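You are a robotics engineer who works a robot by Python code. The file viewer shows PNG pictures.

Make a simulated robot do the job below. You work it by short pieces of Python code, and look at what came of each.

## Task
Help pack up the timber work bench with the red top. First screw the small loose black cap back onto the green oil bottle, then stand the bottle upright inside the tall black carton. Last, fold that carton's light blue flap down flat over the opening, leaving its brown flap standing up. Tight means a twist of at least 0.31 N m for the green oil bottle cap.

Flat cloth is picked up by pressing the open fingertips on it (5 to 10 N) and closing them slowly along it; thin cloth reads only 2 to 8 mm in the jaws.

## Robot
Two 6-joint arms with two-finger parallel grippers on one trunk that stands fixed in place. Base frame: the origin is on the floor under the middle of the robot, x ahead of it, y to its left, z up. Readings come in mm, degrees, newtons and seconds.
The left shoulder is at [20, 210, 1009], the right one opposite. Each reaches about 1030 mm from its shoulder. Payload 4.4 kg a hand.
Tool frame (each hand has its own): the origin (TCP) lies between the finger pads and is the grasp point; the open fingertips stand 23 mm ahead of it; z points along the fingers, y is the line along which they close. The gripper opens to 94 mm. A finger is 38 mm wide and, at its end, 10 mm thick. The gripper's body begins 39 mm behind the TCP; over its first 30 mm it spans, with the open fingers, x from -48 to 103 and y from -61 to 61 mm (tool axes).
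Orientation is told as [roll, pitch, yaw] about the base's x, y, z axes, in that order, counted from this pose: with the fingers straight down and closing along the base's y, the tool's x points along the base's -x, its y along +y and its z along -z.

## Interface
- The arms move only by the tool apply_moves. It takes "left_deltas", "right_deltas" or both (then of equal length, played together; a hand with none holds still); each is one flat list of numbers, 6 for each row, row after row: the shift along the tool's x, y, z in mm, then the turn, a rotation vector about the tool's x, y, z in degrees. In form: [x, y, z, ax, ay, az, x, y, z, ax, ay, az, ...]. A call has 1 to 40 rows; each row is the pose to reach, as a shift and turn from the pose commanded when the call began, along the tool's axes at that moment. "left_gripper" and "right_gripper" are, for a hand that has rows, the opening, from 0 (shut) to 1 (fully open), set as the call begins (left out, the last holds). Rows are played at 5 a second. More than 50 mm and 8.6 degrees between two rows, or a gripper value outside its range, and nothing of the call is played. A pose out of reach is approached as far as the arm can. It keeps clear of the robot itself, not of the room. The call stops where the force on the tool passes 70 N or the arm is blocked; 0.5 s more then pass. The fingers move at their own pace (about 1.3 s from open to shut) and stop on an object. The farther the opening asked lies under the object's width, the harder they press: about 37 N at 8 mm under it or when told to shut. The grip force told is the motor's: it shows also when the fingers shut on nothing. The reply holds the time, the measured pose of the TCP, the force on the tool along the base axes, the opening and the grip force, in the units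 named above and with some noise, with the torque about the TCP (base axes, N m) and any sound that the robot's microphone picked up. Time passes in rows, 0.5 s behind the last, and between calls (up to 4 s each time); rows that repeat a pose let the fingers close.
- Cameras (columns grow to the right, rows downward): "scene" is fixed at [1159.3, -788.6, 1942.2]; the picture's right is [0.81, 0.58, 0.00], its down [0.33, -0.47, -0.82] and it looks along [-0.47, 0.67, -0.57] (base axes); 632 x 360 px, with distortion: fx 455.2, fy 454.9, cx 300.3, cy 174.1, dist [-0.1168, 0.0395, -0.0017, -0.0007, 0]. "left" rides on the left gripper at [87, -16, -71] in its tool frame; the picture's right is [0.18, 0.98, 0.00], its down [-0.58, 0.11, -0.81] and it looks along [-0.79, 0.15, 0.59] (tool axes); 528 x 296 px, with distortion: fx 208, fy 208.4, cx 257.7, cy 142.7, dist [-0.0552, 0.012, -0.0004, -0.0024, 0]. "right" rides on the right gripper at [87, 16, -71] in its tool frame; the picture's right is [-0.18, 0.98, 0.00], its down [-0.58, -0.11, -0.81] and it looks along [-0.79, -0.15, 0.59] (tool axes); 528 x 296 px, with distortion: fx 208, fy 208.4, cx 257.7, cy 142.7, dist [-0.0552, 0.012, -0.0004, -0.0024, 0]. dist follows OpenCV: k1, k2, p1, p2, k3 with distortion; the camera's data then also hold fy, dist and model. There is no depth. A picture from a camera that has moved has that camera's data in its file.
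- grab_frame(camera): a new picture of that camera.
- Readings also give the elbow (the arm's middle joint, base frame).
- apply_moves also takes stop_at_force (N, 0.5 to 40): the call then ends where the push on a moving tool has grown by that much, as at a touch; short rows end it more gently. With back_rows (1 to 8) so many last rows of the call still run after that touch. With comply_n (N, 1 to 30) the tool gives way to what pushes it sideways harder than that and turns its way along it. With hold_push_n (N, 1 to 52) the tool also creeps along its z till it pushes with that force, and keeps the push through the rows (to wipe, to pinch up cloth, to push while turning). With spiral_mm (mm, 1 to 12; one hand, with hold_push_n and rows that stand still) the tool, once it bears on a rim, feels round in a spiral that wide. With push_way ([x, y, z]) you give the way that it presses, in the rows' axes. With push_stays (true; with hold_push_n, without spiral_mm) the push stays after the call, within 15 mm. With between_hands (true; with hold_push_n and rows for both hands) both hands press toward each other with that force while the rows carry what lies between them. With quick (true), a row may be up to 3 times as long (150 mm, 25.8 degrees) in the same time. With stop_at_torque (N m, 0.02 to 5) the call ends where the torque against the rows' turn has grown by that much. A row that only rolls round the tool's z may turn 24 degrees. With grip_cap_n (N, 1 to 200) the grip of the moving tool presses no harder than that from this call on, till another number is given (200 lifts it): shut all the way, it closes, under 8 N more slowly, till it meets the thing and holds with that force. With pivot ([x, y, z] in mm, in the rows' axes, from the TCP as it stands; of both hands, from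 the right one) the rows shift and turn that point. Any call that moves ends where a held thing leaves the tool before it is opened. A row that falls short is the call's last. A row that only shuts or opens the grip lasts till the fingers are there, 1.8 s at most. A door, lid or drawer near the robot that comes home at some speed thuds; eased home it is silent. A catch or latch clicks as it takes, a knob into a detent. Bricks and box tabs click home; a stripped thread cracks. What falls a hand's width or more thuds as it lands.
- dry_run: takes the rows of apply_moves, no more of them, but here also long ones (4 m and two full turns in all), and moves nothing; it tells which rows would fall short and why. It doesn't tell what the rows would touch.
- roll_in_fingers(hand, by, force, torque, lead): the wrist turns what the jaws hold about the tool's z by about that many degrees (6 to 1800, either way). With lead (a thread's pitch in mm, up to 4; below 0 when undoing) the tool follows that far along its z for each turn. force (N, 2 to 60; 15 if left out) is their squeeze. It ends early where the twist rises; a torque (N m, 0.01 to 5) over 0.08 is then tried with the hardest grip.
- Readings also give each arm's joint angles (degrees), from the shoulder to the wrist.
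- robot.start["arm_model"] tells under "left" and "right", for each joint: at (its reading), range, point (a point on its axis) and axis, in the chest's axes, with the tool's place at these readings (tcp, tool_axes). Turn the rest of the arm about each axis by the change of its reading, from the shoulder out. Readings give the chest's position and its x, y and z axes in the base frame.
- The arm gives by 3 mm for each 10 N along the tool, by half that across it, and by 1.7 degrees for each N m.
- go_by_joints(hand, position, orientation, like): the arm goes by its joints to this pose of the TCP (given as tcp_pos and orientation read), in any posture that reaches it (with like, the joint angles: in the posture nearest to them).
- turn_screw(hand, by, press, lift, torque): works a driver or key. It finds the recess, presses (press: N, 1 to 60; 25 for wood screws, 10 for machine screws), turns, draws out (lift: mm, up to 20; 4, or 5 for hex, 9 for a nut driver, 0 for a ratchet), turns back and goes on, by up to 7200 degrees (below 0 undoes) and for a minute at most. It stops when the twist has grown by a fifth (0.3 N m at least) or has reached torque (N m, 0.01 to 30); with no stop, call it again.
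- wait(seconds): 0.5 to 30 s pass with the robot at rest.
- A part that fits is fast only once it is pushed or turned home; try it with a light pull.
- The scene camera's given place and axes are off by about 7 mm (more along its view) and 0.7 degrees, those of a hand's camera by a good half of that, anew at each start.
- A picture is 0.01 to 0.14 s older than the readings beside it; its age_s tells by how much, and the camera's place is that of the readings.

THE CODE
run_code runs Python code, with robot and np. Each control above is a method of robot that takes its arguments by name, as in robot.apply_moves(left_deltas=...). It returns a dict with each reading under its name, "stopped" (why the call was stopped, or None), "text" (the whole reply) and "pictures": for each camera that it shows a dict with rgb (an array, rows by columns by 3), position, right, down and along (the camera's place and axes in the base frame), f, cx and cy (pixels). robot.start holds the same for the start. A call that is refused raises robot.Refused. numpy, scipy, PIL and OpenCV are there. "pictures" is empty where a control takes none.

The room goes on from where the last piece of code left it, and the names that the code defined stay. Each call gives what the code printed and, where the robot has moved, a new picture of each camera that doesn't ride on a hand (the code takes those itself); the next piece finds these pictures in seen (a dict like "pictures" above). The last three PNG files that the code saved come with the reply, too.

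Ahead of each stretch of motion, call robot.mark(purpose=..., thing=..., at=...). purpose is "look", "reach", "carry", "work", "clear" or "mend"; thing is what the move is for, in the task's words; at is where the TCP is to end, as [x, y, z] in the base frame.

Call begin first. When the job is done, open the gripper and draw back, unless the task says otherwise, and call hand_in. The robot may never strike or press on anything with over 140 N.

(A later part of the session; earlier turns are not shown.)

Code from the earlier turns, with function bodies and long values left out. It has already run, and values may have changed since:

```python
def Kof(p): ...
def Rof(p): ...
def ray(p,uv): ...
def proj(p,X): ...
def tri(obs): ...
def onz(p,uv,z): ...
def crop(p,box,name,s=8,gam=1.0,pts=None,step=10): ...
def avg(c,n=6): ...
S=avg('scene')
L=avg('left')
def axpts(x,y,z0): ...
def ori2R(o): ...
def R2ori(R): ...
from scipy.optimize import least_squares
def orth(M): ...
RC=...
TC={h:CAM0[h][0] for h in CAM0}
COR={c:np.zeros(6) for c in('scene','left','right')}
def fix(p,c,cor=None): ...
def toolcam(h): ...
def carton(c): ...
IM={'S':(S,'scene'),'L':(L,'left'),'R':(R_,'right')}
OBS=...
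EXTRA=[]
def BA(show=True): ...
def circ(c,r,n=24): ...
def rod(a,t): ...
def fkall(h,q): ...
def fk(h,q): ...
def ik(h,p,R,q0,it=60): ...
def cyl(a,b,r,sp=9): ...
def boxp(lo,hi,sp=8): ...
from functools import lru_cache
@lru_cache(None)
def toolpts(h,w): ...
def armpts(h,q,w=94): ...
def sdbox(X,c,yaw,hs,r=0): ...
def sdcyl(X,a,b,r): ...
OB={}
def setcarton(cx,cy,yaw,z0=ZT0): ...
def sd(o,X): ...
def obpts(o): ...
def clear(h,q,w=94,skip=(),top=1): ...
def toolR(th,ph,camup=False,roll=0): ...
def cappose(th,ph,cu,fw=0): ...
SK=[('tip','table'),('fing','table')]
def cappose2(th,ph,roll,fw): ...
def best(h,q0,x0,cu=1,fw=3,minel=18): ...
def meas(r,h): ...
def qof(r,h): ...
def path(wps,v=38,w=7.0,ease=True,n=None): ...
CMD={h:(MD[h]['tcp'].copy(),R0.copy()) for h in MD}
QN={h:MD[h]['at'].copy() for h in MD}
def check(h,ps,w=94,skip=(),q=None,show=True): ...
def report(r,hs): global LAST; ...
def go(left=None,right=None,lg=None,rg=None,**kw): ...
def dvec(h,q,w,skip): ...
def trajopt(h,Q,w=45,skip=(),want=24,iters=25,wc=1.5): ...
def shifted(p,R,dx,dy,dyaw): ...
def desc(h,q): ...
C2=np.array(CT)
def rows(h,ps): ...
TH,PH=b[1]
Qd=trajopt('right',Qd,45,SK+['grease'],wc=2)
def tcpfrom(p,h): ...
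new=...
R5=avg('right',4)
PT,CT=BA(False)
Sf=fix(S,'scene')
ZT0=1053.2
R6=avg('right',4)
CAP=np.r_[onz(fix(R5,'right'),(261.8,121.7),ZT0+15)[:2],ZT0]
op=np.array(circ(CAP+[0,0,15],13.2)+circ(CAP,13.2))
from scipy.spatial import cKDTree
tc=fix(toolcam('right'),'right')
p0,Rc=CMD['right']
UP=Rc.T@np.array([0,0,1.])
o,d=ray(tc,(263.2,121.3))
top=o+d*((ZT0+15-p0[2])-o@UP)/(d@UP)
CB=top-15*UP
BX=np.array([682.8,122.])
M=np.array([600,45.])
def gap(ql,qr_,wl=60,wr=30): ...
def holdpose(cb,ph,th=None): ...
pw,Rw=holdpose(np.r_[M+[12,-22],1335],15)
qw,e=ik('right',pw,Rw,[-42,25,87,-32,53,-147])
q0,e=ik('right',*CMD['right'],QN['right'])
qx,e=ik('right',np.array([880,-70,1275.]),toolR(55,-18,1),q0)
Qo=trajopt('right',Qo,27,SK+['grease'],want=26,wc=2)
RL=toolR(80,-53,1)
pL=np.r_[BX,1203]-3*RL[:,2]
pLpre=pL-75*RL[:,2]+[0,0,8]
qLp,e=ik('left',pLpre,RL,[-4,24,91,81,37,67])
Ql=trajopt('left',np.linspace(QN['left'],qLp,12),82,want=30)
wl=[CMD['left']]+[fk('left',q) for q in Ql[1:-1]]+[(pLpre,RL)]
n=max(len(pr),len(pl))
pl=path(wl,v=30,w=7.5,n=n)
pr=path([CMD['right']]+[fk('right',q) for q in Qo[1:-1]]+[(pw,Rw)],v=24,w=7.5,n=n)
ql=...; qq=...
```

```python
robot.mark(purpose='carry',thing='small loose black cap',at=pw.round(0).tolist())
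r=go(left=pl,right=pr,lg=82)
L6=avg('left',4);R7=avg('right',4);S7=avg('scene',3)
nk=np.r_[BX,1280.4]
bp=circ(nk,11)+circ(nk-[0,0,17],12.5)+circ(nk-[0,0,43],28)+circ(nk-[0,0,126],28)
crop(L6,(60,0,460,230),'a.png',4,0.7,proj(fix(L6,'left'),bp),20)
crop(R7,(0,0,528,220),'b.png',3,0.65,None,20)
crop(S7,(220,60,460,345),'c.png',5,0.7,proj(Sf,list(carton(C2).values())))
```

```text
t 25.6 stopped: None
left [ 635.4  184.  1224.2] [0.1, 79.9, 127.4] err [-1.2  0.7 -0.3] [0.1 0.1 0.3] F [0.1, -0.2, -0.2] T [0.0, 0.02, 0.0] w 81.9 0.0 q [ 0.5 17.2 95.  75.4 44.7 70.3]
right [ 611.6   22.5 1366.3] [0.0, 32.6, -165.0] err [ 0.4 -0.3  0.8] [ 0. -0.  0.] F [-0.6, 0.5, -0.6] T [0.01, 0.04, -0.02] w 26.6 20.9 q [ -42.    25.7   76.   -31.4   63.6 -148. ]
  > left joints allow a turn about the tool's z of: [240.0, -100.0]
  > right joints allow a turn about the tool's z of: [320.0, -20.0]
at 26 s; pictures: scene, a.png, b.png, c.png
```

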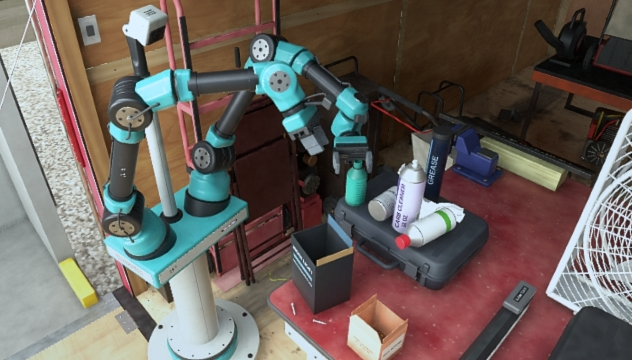

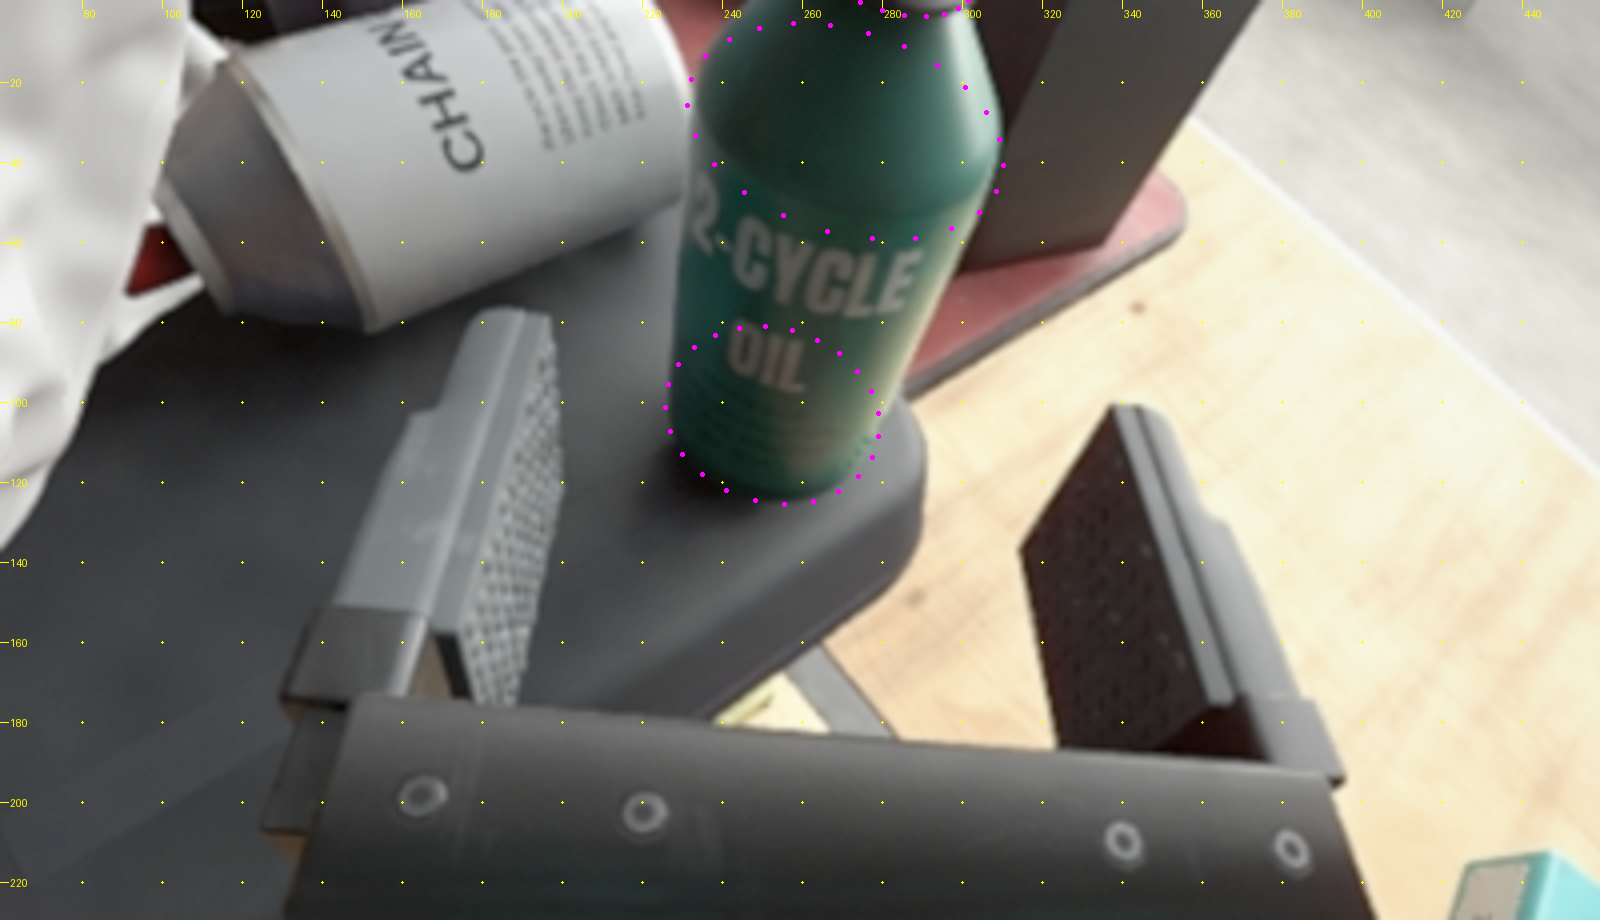

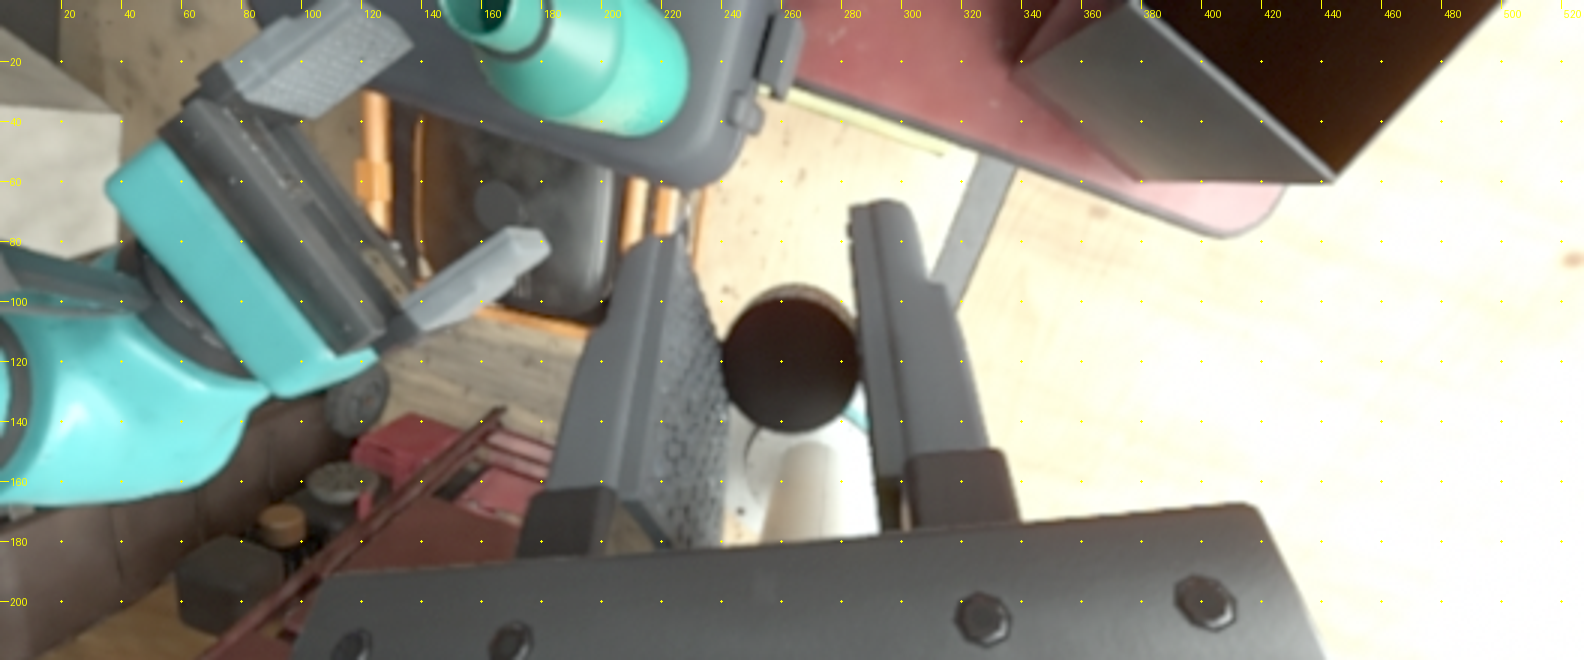

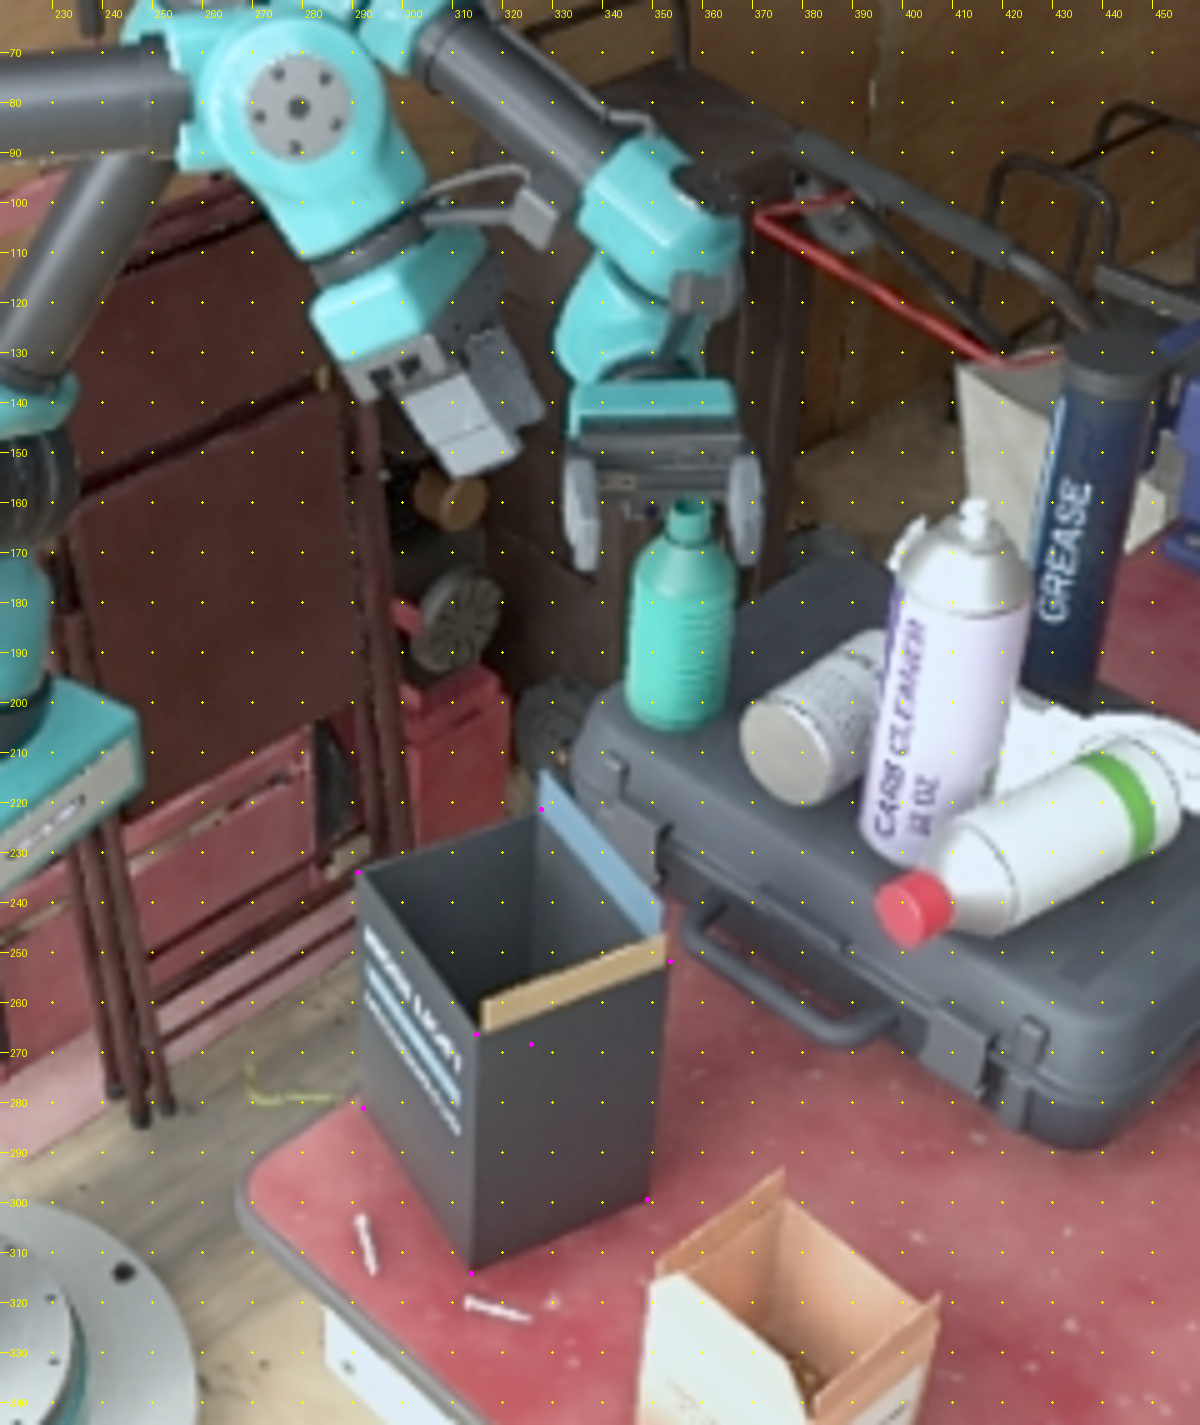

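```python
pL=np.r_[BX,1207]-3*RL[:,2]
robot.mark(purpose='reach',thing='green oil bottle',at=pL.round(0).tolist())
ps=path([CMD['left'],(pL,RL)],v=25);check('left',ps,82)
r=go(left=ps)
r=go(left=[CMD['left']],lg=0,grip_cap_n=30)
L8=avg('left',3);R8=avg('right',3)
crop(L8,(60,0,460,230),'a.png',4,0.7,proj(fix(L8,'left'),bp),20)
crop(R8,(0,0,528,220),'b.png',3,0.65,proj(fix(R8,'right'),bp),20)
```

```text
[ 640.  179. 1223.] [ 0. 18. 94. 75. 45. 70.] 0.0 [(33.0, 'tip', 'bottle'), (46.6, 'tip', 'neck')]
[ 648.  169. 1220.] [-1. 19. 94. 76. 44. 70.] 0.0 [(24.0, 'tip', 'bottle'), (37.8, 'tip', 'neck')]
[ 659.  154. 1216.] [-2. 21. 92. 77. 42. 70.] 0.0 [(14.8, 'tip', 'bottle'), (26.7, 'fing', 'bottle')]
[ 670.  139. 1212.] [-3. 22. 91. 77. 41. 70.] 0.0 [(12.4, 'tip', 'bottle'), (16.4, 'fing', 'bottle')]
[ 678.  129. 1209.] [-4. 24. 90. 78. 41. 69.] 0.0 [(12.4, 'tip', 'bottle'), (12.7, 'fing', 'bottle')]
[ 681.  124. 1208.] [-4. 24. 90. 78. 40. 69.] 0.0 [(8.9, 'body', 'bottle'), (12.4, 'fing', 'bottle')]
t 27.2 stopped: None
left [ 680.7  123.6 1209.1] [-0.3, 79.9, 126.8] err [-0.3 -0.8  1.6] [0.1 0.  0.1] F [0.4, -0.1, 0.2] T [-0.01, 0.01, 0.01] w 81.9 0.2 q [-4.6 24.1 89.6 77.8 39.8 69.7]
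  > left joints allow a turn about the tool's z of: [240.0, -100.0]
t 28.6 stopped: None
left [ 680.8  123.7 1209. ] [-0.5, 79.8, 126.8] err [-0.2 -0.7  1.5] [0.2 0.  0.3] F [-0.1, 0.5, -0.2] T [0.01, -0.03, 0.02] w 51.6 29.2 q [-4.6 24.1 89.7 77.8 39.8 69.6]
  > left joints allow a turn about the tool's z of: [240.0, -100.0]
at 29 s; pictures: scene, a.png, b.png
```

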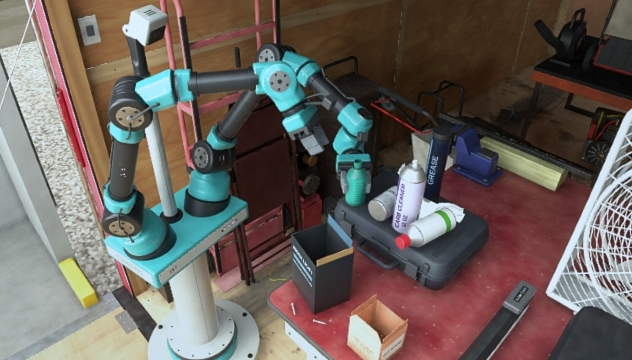

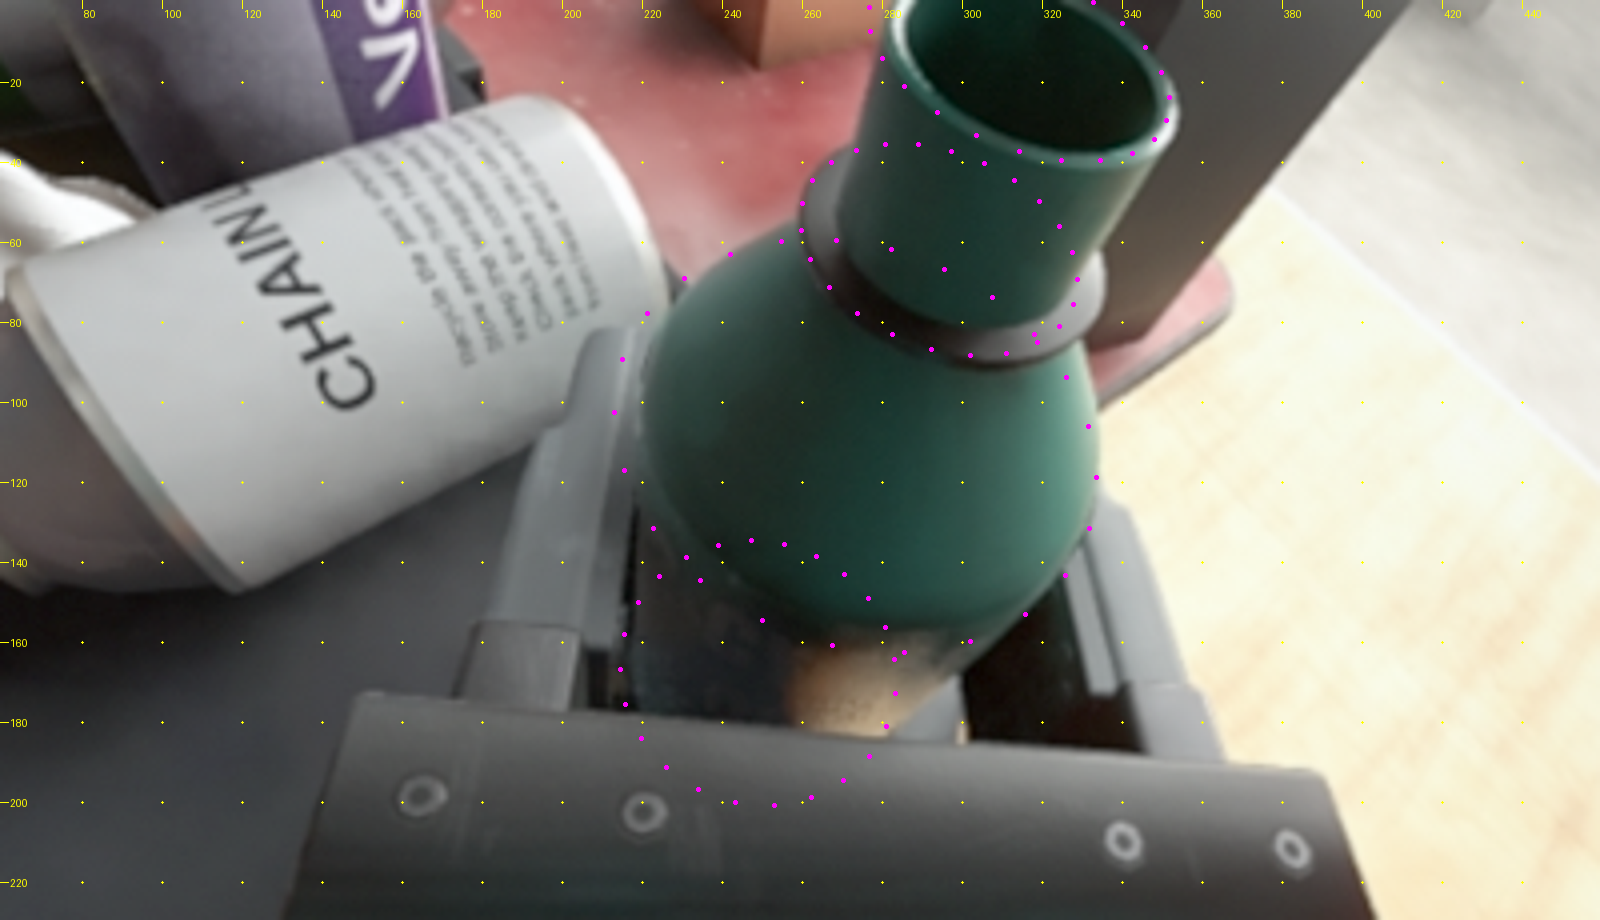

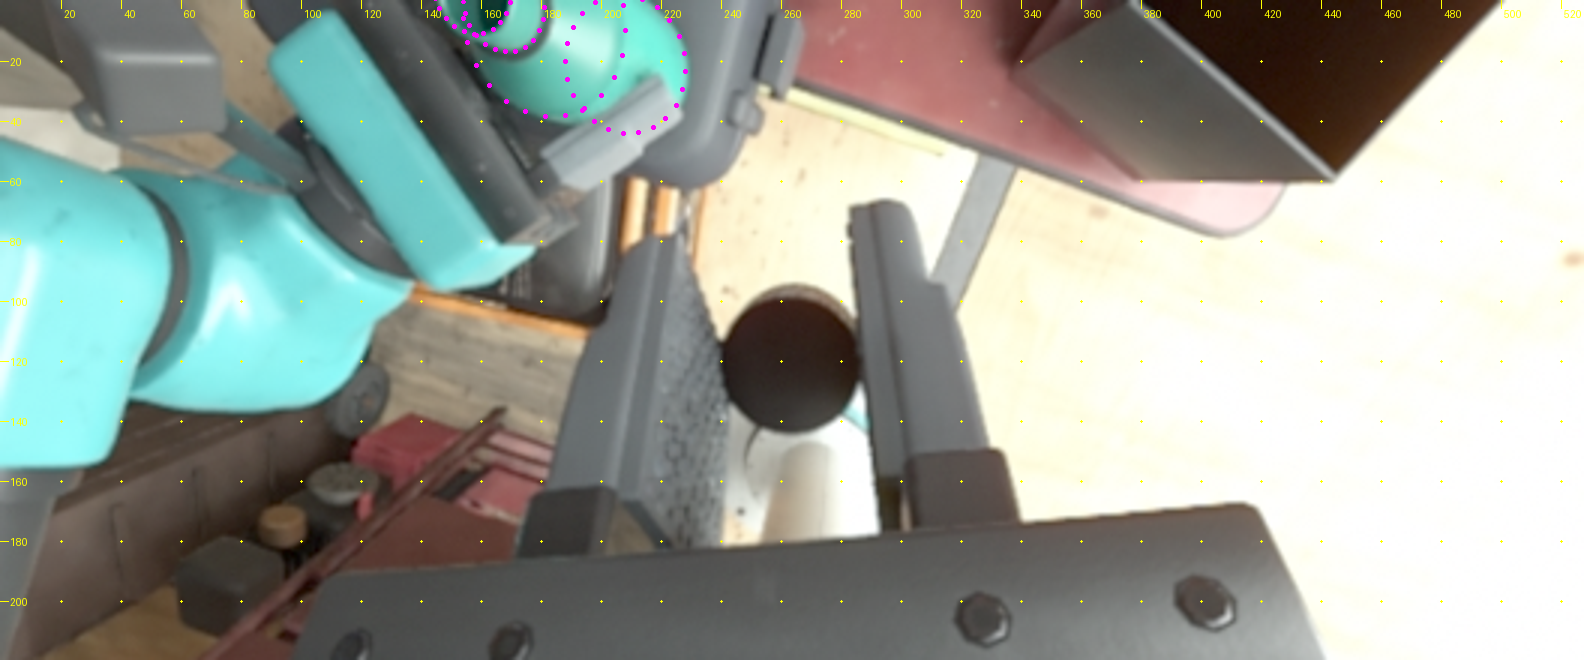

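```python
def cubecorners(h,back,hs):
    c=TC[h]-back*RC[h][:,2]
    return np.array([c+RC[h]@(np.array([a,b,d])*hs) for a in(-1,1) for b in(-1,1) for d in(-1,1)])
K=cubecorners('left',11,11);print(K.round(0))
S8=avg('scene',4)
pl_,Rl_=CMD['left'];pr_,Rr_=CMD['right']
bc=np.array([[a,b,c] for a in(-27,27) for b in(-51,51) for c in(-39,-88)])
crop(R8,(0,0,220,150),'a.png',7,0.65,proj(fix(R8,'right'),np.r_[K,bc]@Rl_.T+pl_))
crop(S8,(270,85,385,205),'b.png',11,0.7,proj(Sf,np.r_[np.r_[K,bc]@Rl_.T+pl_,np.r_[cubecorners('right',11,11),bc]@Rr_.T+pr_]))
```

```text
[[109. -31. -75.]
 [ 92. -28. -62.]
 [ 96. -29. -93.]
 [ 79. -26. -80.]
 [113. -10. -75.]
 [ 96.  -6. -62.]
 [100.  -7. -93.]
 [ 83.  -4. -80.]]
at 29 s; pictures: a.png, b.png
```

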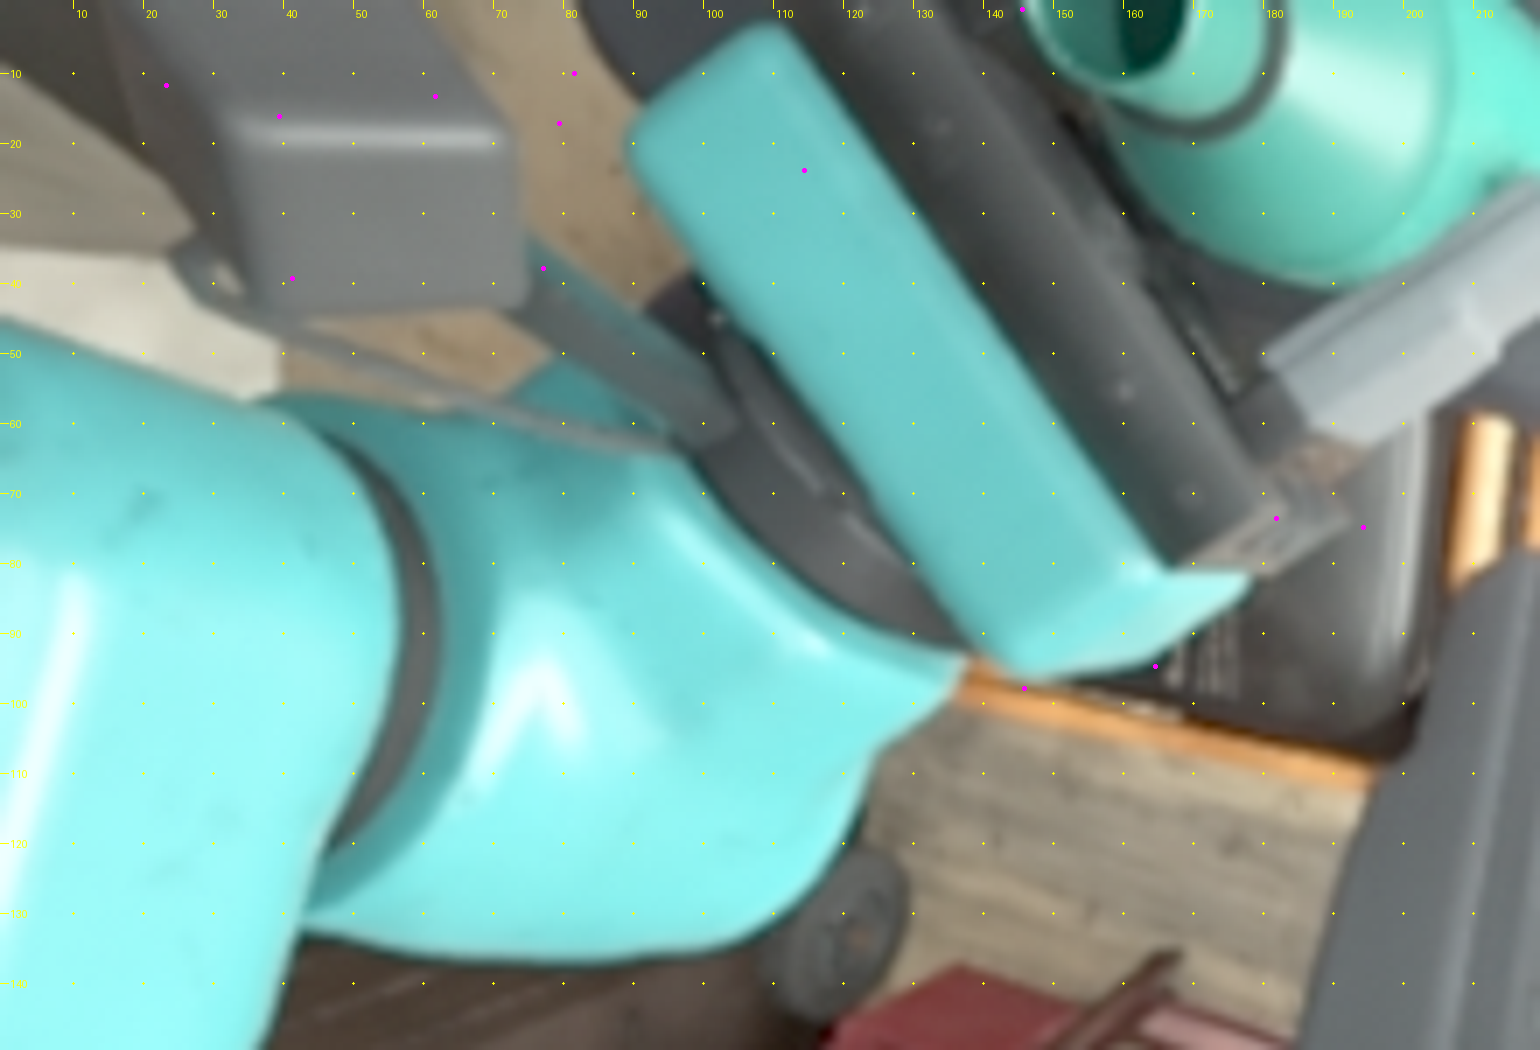

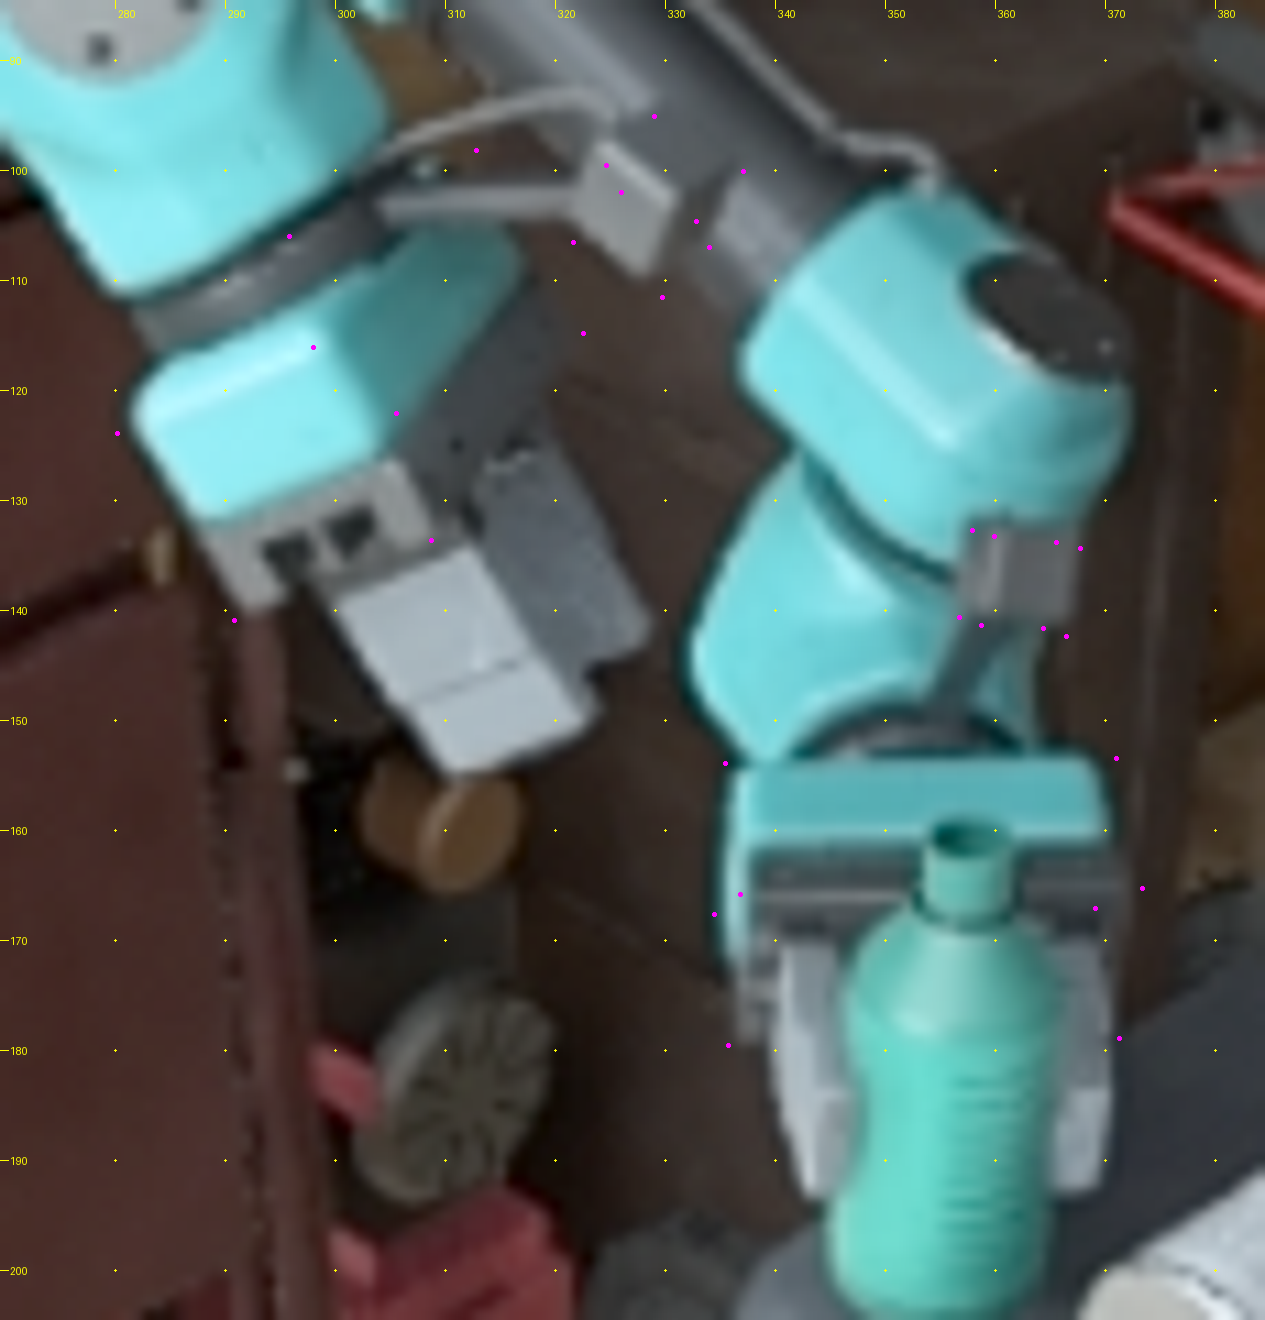

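```python
@lru_cache(None)
def toolpts(h,w):
    s=w/2;c=fix(toolcam(h),h)['position']
    cube=boxp([-12,-12,-23],[12,12,1],6)@RC[h].T
    return [('neck',cyl([0,0,-177],[0,0,-85],36)),('body',np.r_[boxp([-26,-50,-88],[26,50,-39],5),boxp([-48,-17,-85],[-27,17,-45],5)]),
      ('cam',np.r_[cube+c,cube+TC[h],cyl(c+[0,0,-10],[30,0,-95],4)]),
      ('fing',np.r_[boxp([-19,s,-39],[19,s+14,0]),boxp([-19,-s-14,-39],[19,-s,0])]),('tip',np.r_[boxp([-19,s,0],[19,s+10,23]),boxp([-19,-s-10,0],[19,-s,23])])]
M=np.array([605,35.])
for th,z,off in[(80,1207,3),(85,1200,9),(85,1198,9)]:
    R=toolR(th,-53,1);q,e=ik('left',np.r_[BX,z]-off*R[:,2],R,QN['left']);c=clear('left',q,62,['bottle','neck'],2)
    R=toolR(th,-72,1);ql,e=ik('left',np.r_[M,z+8]-off*R[:,2],R,q)
    qt,e=ik('right',*holdpose(np.r_[M,1288.4-12],15),QN['right'])
    qv,e=ik('right',np.r_[M,1288.4-11+23],toolR(0,15,1),qt)
    print(th,z,off,c,ql.round(0),'tilted',gap(ql,qt,52,40),'turning',min(gap(ql,qv+[0,0,0,0,0,a],52,40) for a in range(0,330,8)))
```

```text
80 1207 3 [(21.4, 'body', 'case'), (23.1, 'tip', 'lying')] [-11.  23.  94.  74.  51.  70.] tilted 12.2 turning 1.0
85 1200 9 [(12.2, 'body', 'case'), (25.5, 'tip', 'lying')] [-9. 24. 96. 80. 54. 63.] tilted 27.0 turning 17.6
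85 1198 9 [(10.5, 'body', 'case'), (25.4, 'tip', 'lying')] [-9. 24. 96. 81. 54. 63.] tilted 27.1 turning 18.5
at 29 s; pictures: none, as the robot has not moved
```

```python
RL=toolR(85,-53,1);pL=np.r_[BX,1200]-9*RL[:,2]
robot.mark(purpose='mend',thing='green oil bottle',at=pL.round(0).tolist())
r=go(left=[CMD['left']]+path([CMD['left'],(pL,RL)],n=2),lg=62)
r=go(left=[CMD['left']],lg=0,grip_cap_n=35)
assert 49<r['left_gripper_width']<56
RM=toolR(85,-72,1);pM=np.r_[M,1208]-9*RM[:,2]
robot.mark(purpose='carry',thing='green oil bottle',at=pM.round(0).tolist())
ps=path([CMD['left'],(pL+[-5,-6,8],RL),(pM,RM)],v=20,w=5)
ql=QN['left'];g=[]
for a in ps:
    ql,e=ik('left',*a,ql);g.append(gap(ql,QN['right'],52,27))
print(g);assert min(g)>20
r=go(left=ps)
L9=avg('left',4);R9=avg('right',4);S9=avg('scene',4)
nk=np.r_[M,1288.4]
bp=circ(nk,11)+circ(nk-[0,0,17],13)
def cam(h,pose=None):
    p,R=CMD[h] if pose is None else pose;q=fix(toolcam(h),h);Rq=R@Rof(q)
    q['position']=p+R@q['position'];q['right'],q['down'],q['along']=Rq.T;return q
crop(L9,(160,0,400,200),'a.png',5,0.7,proj(cam('left'),bp))
crop(R9,(160,40,340,190),'b.png',7,0.65,proj(cam('right'),bp))
crop(S9,(270,110,370,230),'c.png',9,0.7,proj(Sf,bp))
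```

```text
t 29.9 stopped: None
left [ 677.4  127.6 1201.1] [0.7, 85.2, 127.6] err [-0.  -1.6  0.3] [-0.2 -0.1 -0.1] F [-0.5, 0.9, -0.2] T [0.0, 0.01, 0.02] w 61.6 0.0 q [-1.9 24.7 91.8 86.8 44.4 60.1]
  > left joints allow a turn about the tool's z of: [230.0, -110.0]
t 30.9 stopped: None
left [ 677.4  127.5 1201.1] [0.7, 85.1, 127.6] err [-0.  -1.7  0.3] [-0.1 -0.  -0.1] F [-0.2, 0.2, 0.2] T [-0.04, 0.02, 0.03] w 51.5 36.8 q [-1.9 24.7 91.8 86.8 44.4 60.1]
  > left joints allow a turn about the tool's z of: [230.0, -110.0]
[np.float64(129.7), np.float64(119.7), np.float64(107.3), np.float64(94.6), np.float64(81.7), np.float64(68.7), np.float64(59.4), np.float64(55.9)]
t 33.0 stopped: None
left [ 600.8   40.3 1209. ] [0.0, 84.8, 108.2] err [-1.4 -3.2  0.2] [0.2 0.1 0.2] F [0.9, 0.1, -1.7] T [0.03, 0.0, 0.02] w 51.5 36.6 q [-9.3 23.7 96.3 80.6 53.8 62.8]
  > left joints allow a turn about the tool's z of: [230.0, -110.0]
at 33 s; pictures: scene, a.png, b.png, c.png
```

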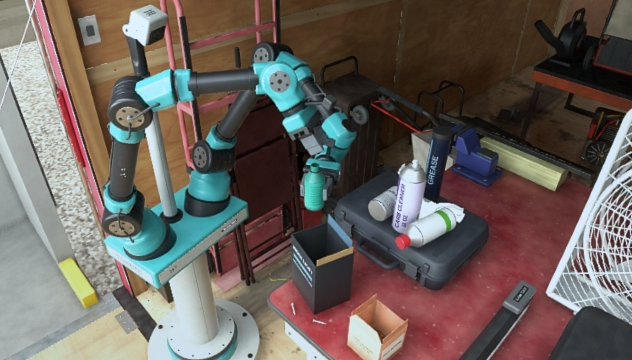

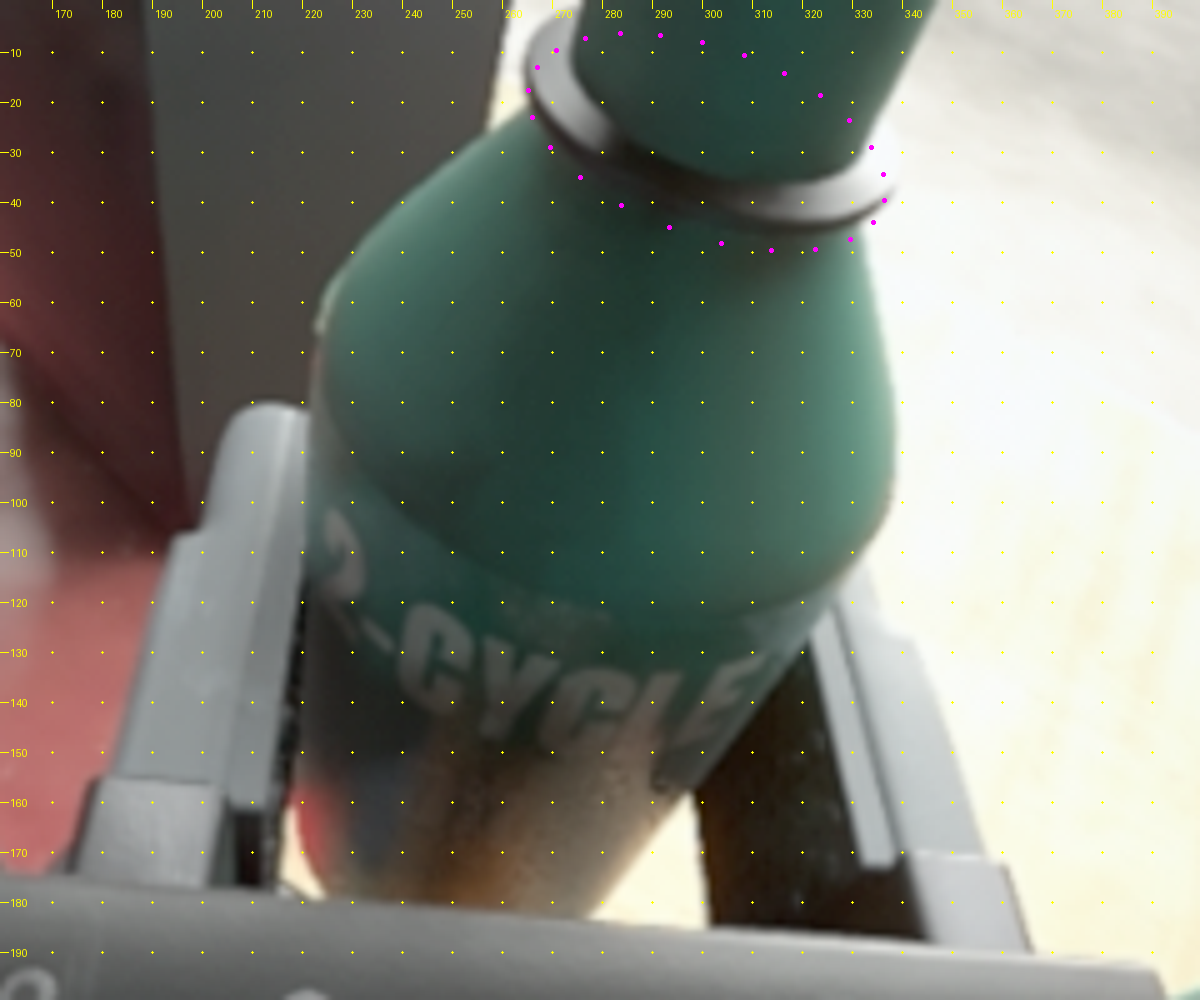

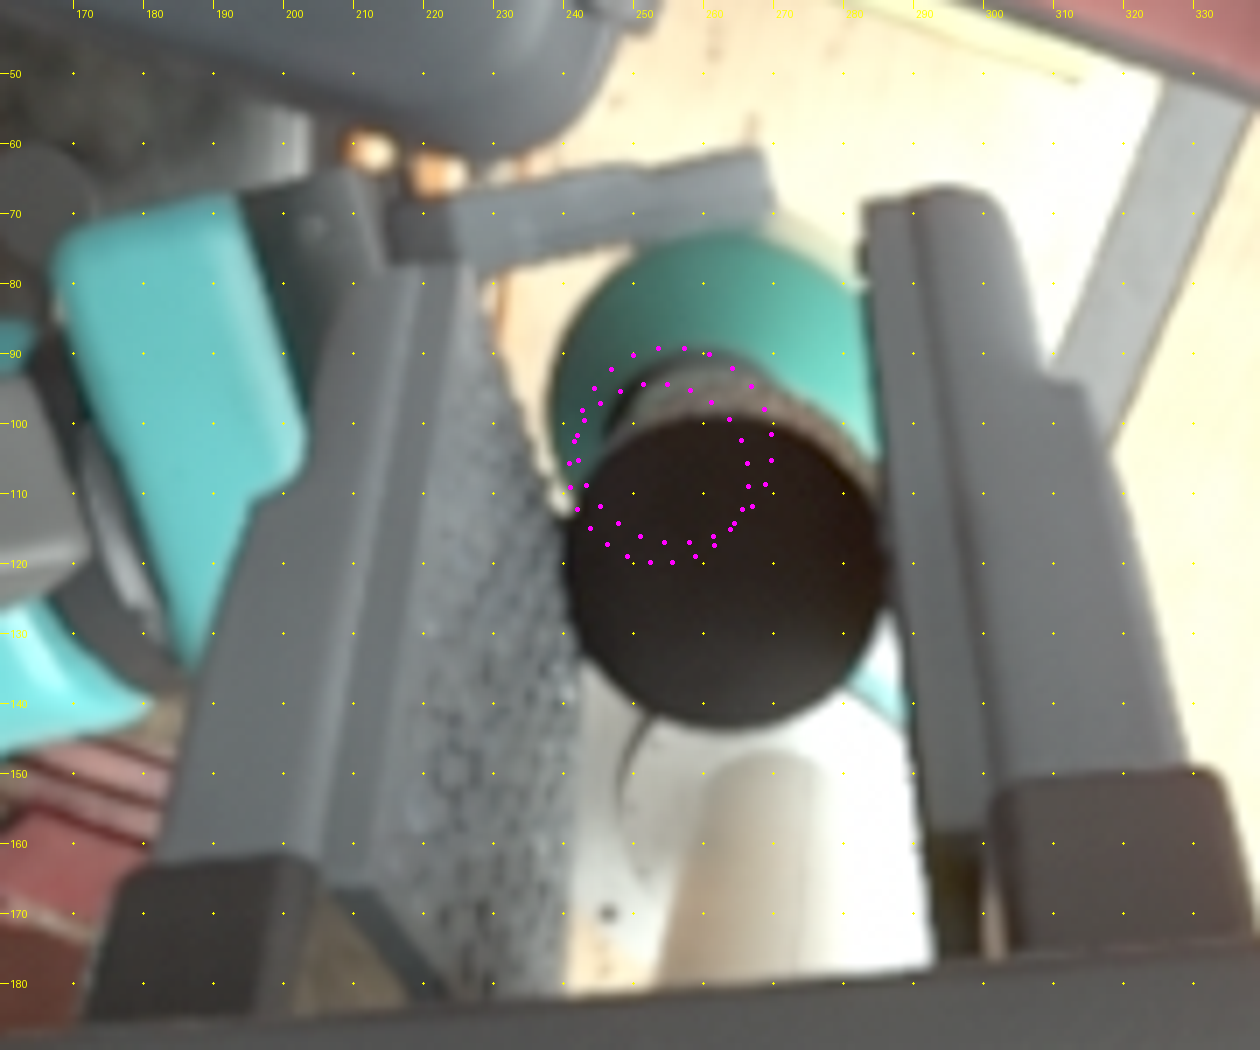

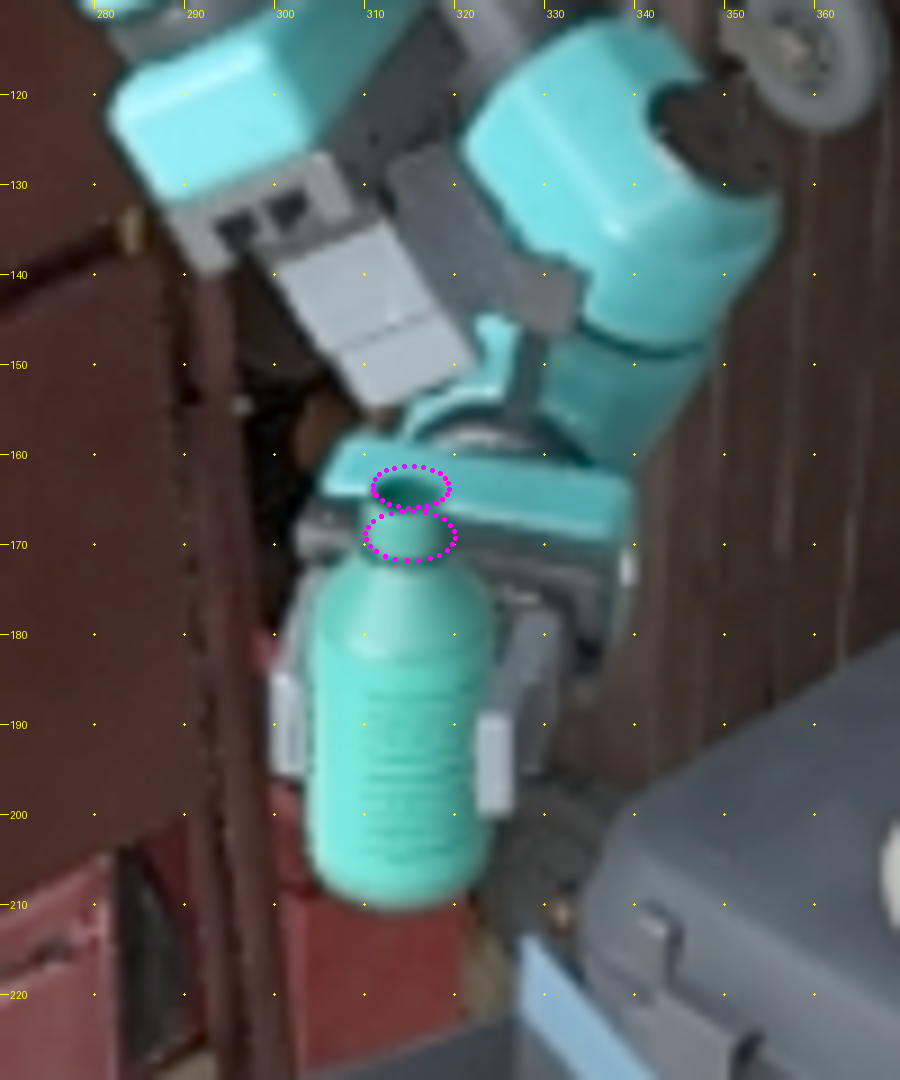

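```python
def fitcirc(p,uvs,z,r=None):
    X=np.array([ray(p,uv)[0]+ray(p,uv)[1]*(z-ray(p,uv)[0][2])/ray(p,uv)[1][2] for uv in uvs])[:,:2]
    f=lambda c:np.linalg.norm(X-c[:2],axis=1)-(c[2] if r is None else r)
    s=least_squares(f,[M[0],M[1],15]);return s.x.round(1),np.abs(s.fun).max().round(1)
cr=cam('right')
ring=[(245.7,103),(247,97.5),(250.3,92.7),(259.5,88.8),(268,91.8),(271.5,96)]
sh=[(237.8,97),(239.5,108),(243,83),(252,75.2),(262,72.5),(274,75),(281,80.5)]
print(fitcirc(cr,ring,1271),fitcirc(cr,ring,1271,13.3),fitcirc(cr,sh,1249),fitcirc(cr,sh,1249,26.2))
print('scene',onz(Sf,(314.3,163.9),1288.4),onz(Sf,(314.3,163.9),1290))
print('cap by scene corner',onz(Sf,(311,154.8),(CMD['right'][0]+CMD['right'][1]@[-19,23.3,23])[2]),CMD['right'][0]+CMD['right'][1]@[-19,23.3,23])
NK=fitcirc(cr,ring,1271,13.3)[0][:2]
assert np.linalg.norm(NK-M)<7
tp=holdpose(np.r_[NK,1295],15)
robot.mark(purpose='carry',thing='small loose black cap',at=(tp[0]-[0,0,15]).round(0).tolist())
r=go(right=path([CMD['right'],tp],v=20))
R10=avg('right',4);S10=avg('scene',4)
nk=np.r_[NK,1289];bp=circ(nk-[0,0,18],13.3)+circ(nk-[0,0,40],26.2,36)
crop(R10,(190,40,330,170),'b.png',9,0.65,proj(cam('right'),bp))
crop(S10,(285,140,345,215),'c.png',14,0.7,proj(Sf,bp))
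```

```text
(array([605.6,  31.5,  12.9]), np.float64(0.2)) (array([605.1,  31.3,  15. ]), np.float64(0.3)) (array([605.2,  30.1,  26.3]), np.float64(0.3)) (array([605.3,  30.2,  15. ]), np.float64(0.3))
scene [ 603.9   32.5 1288.4] [ 605.2   30.5 1290. ]
cap by scene corner [ 614.1    1.8 1335.9] [ 6.13686413e+02 -6.70062041e-01  1.33588948e+03]
t 34.2 stopped: None
right [ 602.8   31.8 1326.8] [0.1, 32.7, -165.1] err [-1.5  0.7  1.3] [-0.  -0.2 -0.2] F [0.3, 0.4, 0.5] T [0.01, -0.03, -0.04] w 26.6 21.6 q [ -42.    24.6   84.3  -33.7   57.5 -143.5]
  > right joints allow a turn about the tool's z of: [310.0, -20.0]
at 34 s; pictures: scene, b.png, c.png
```

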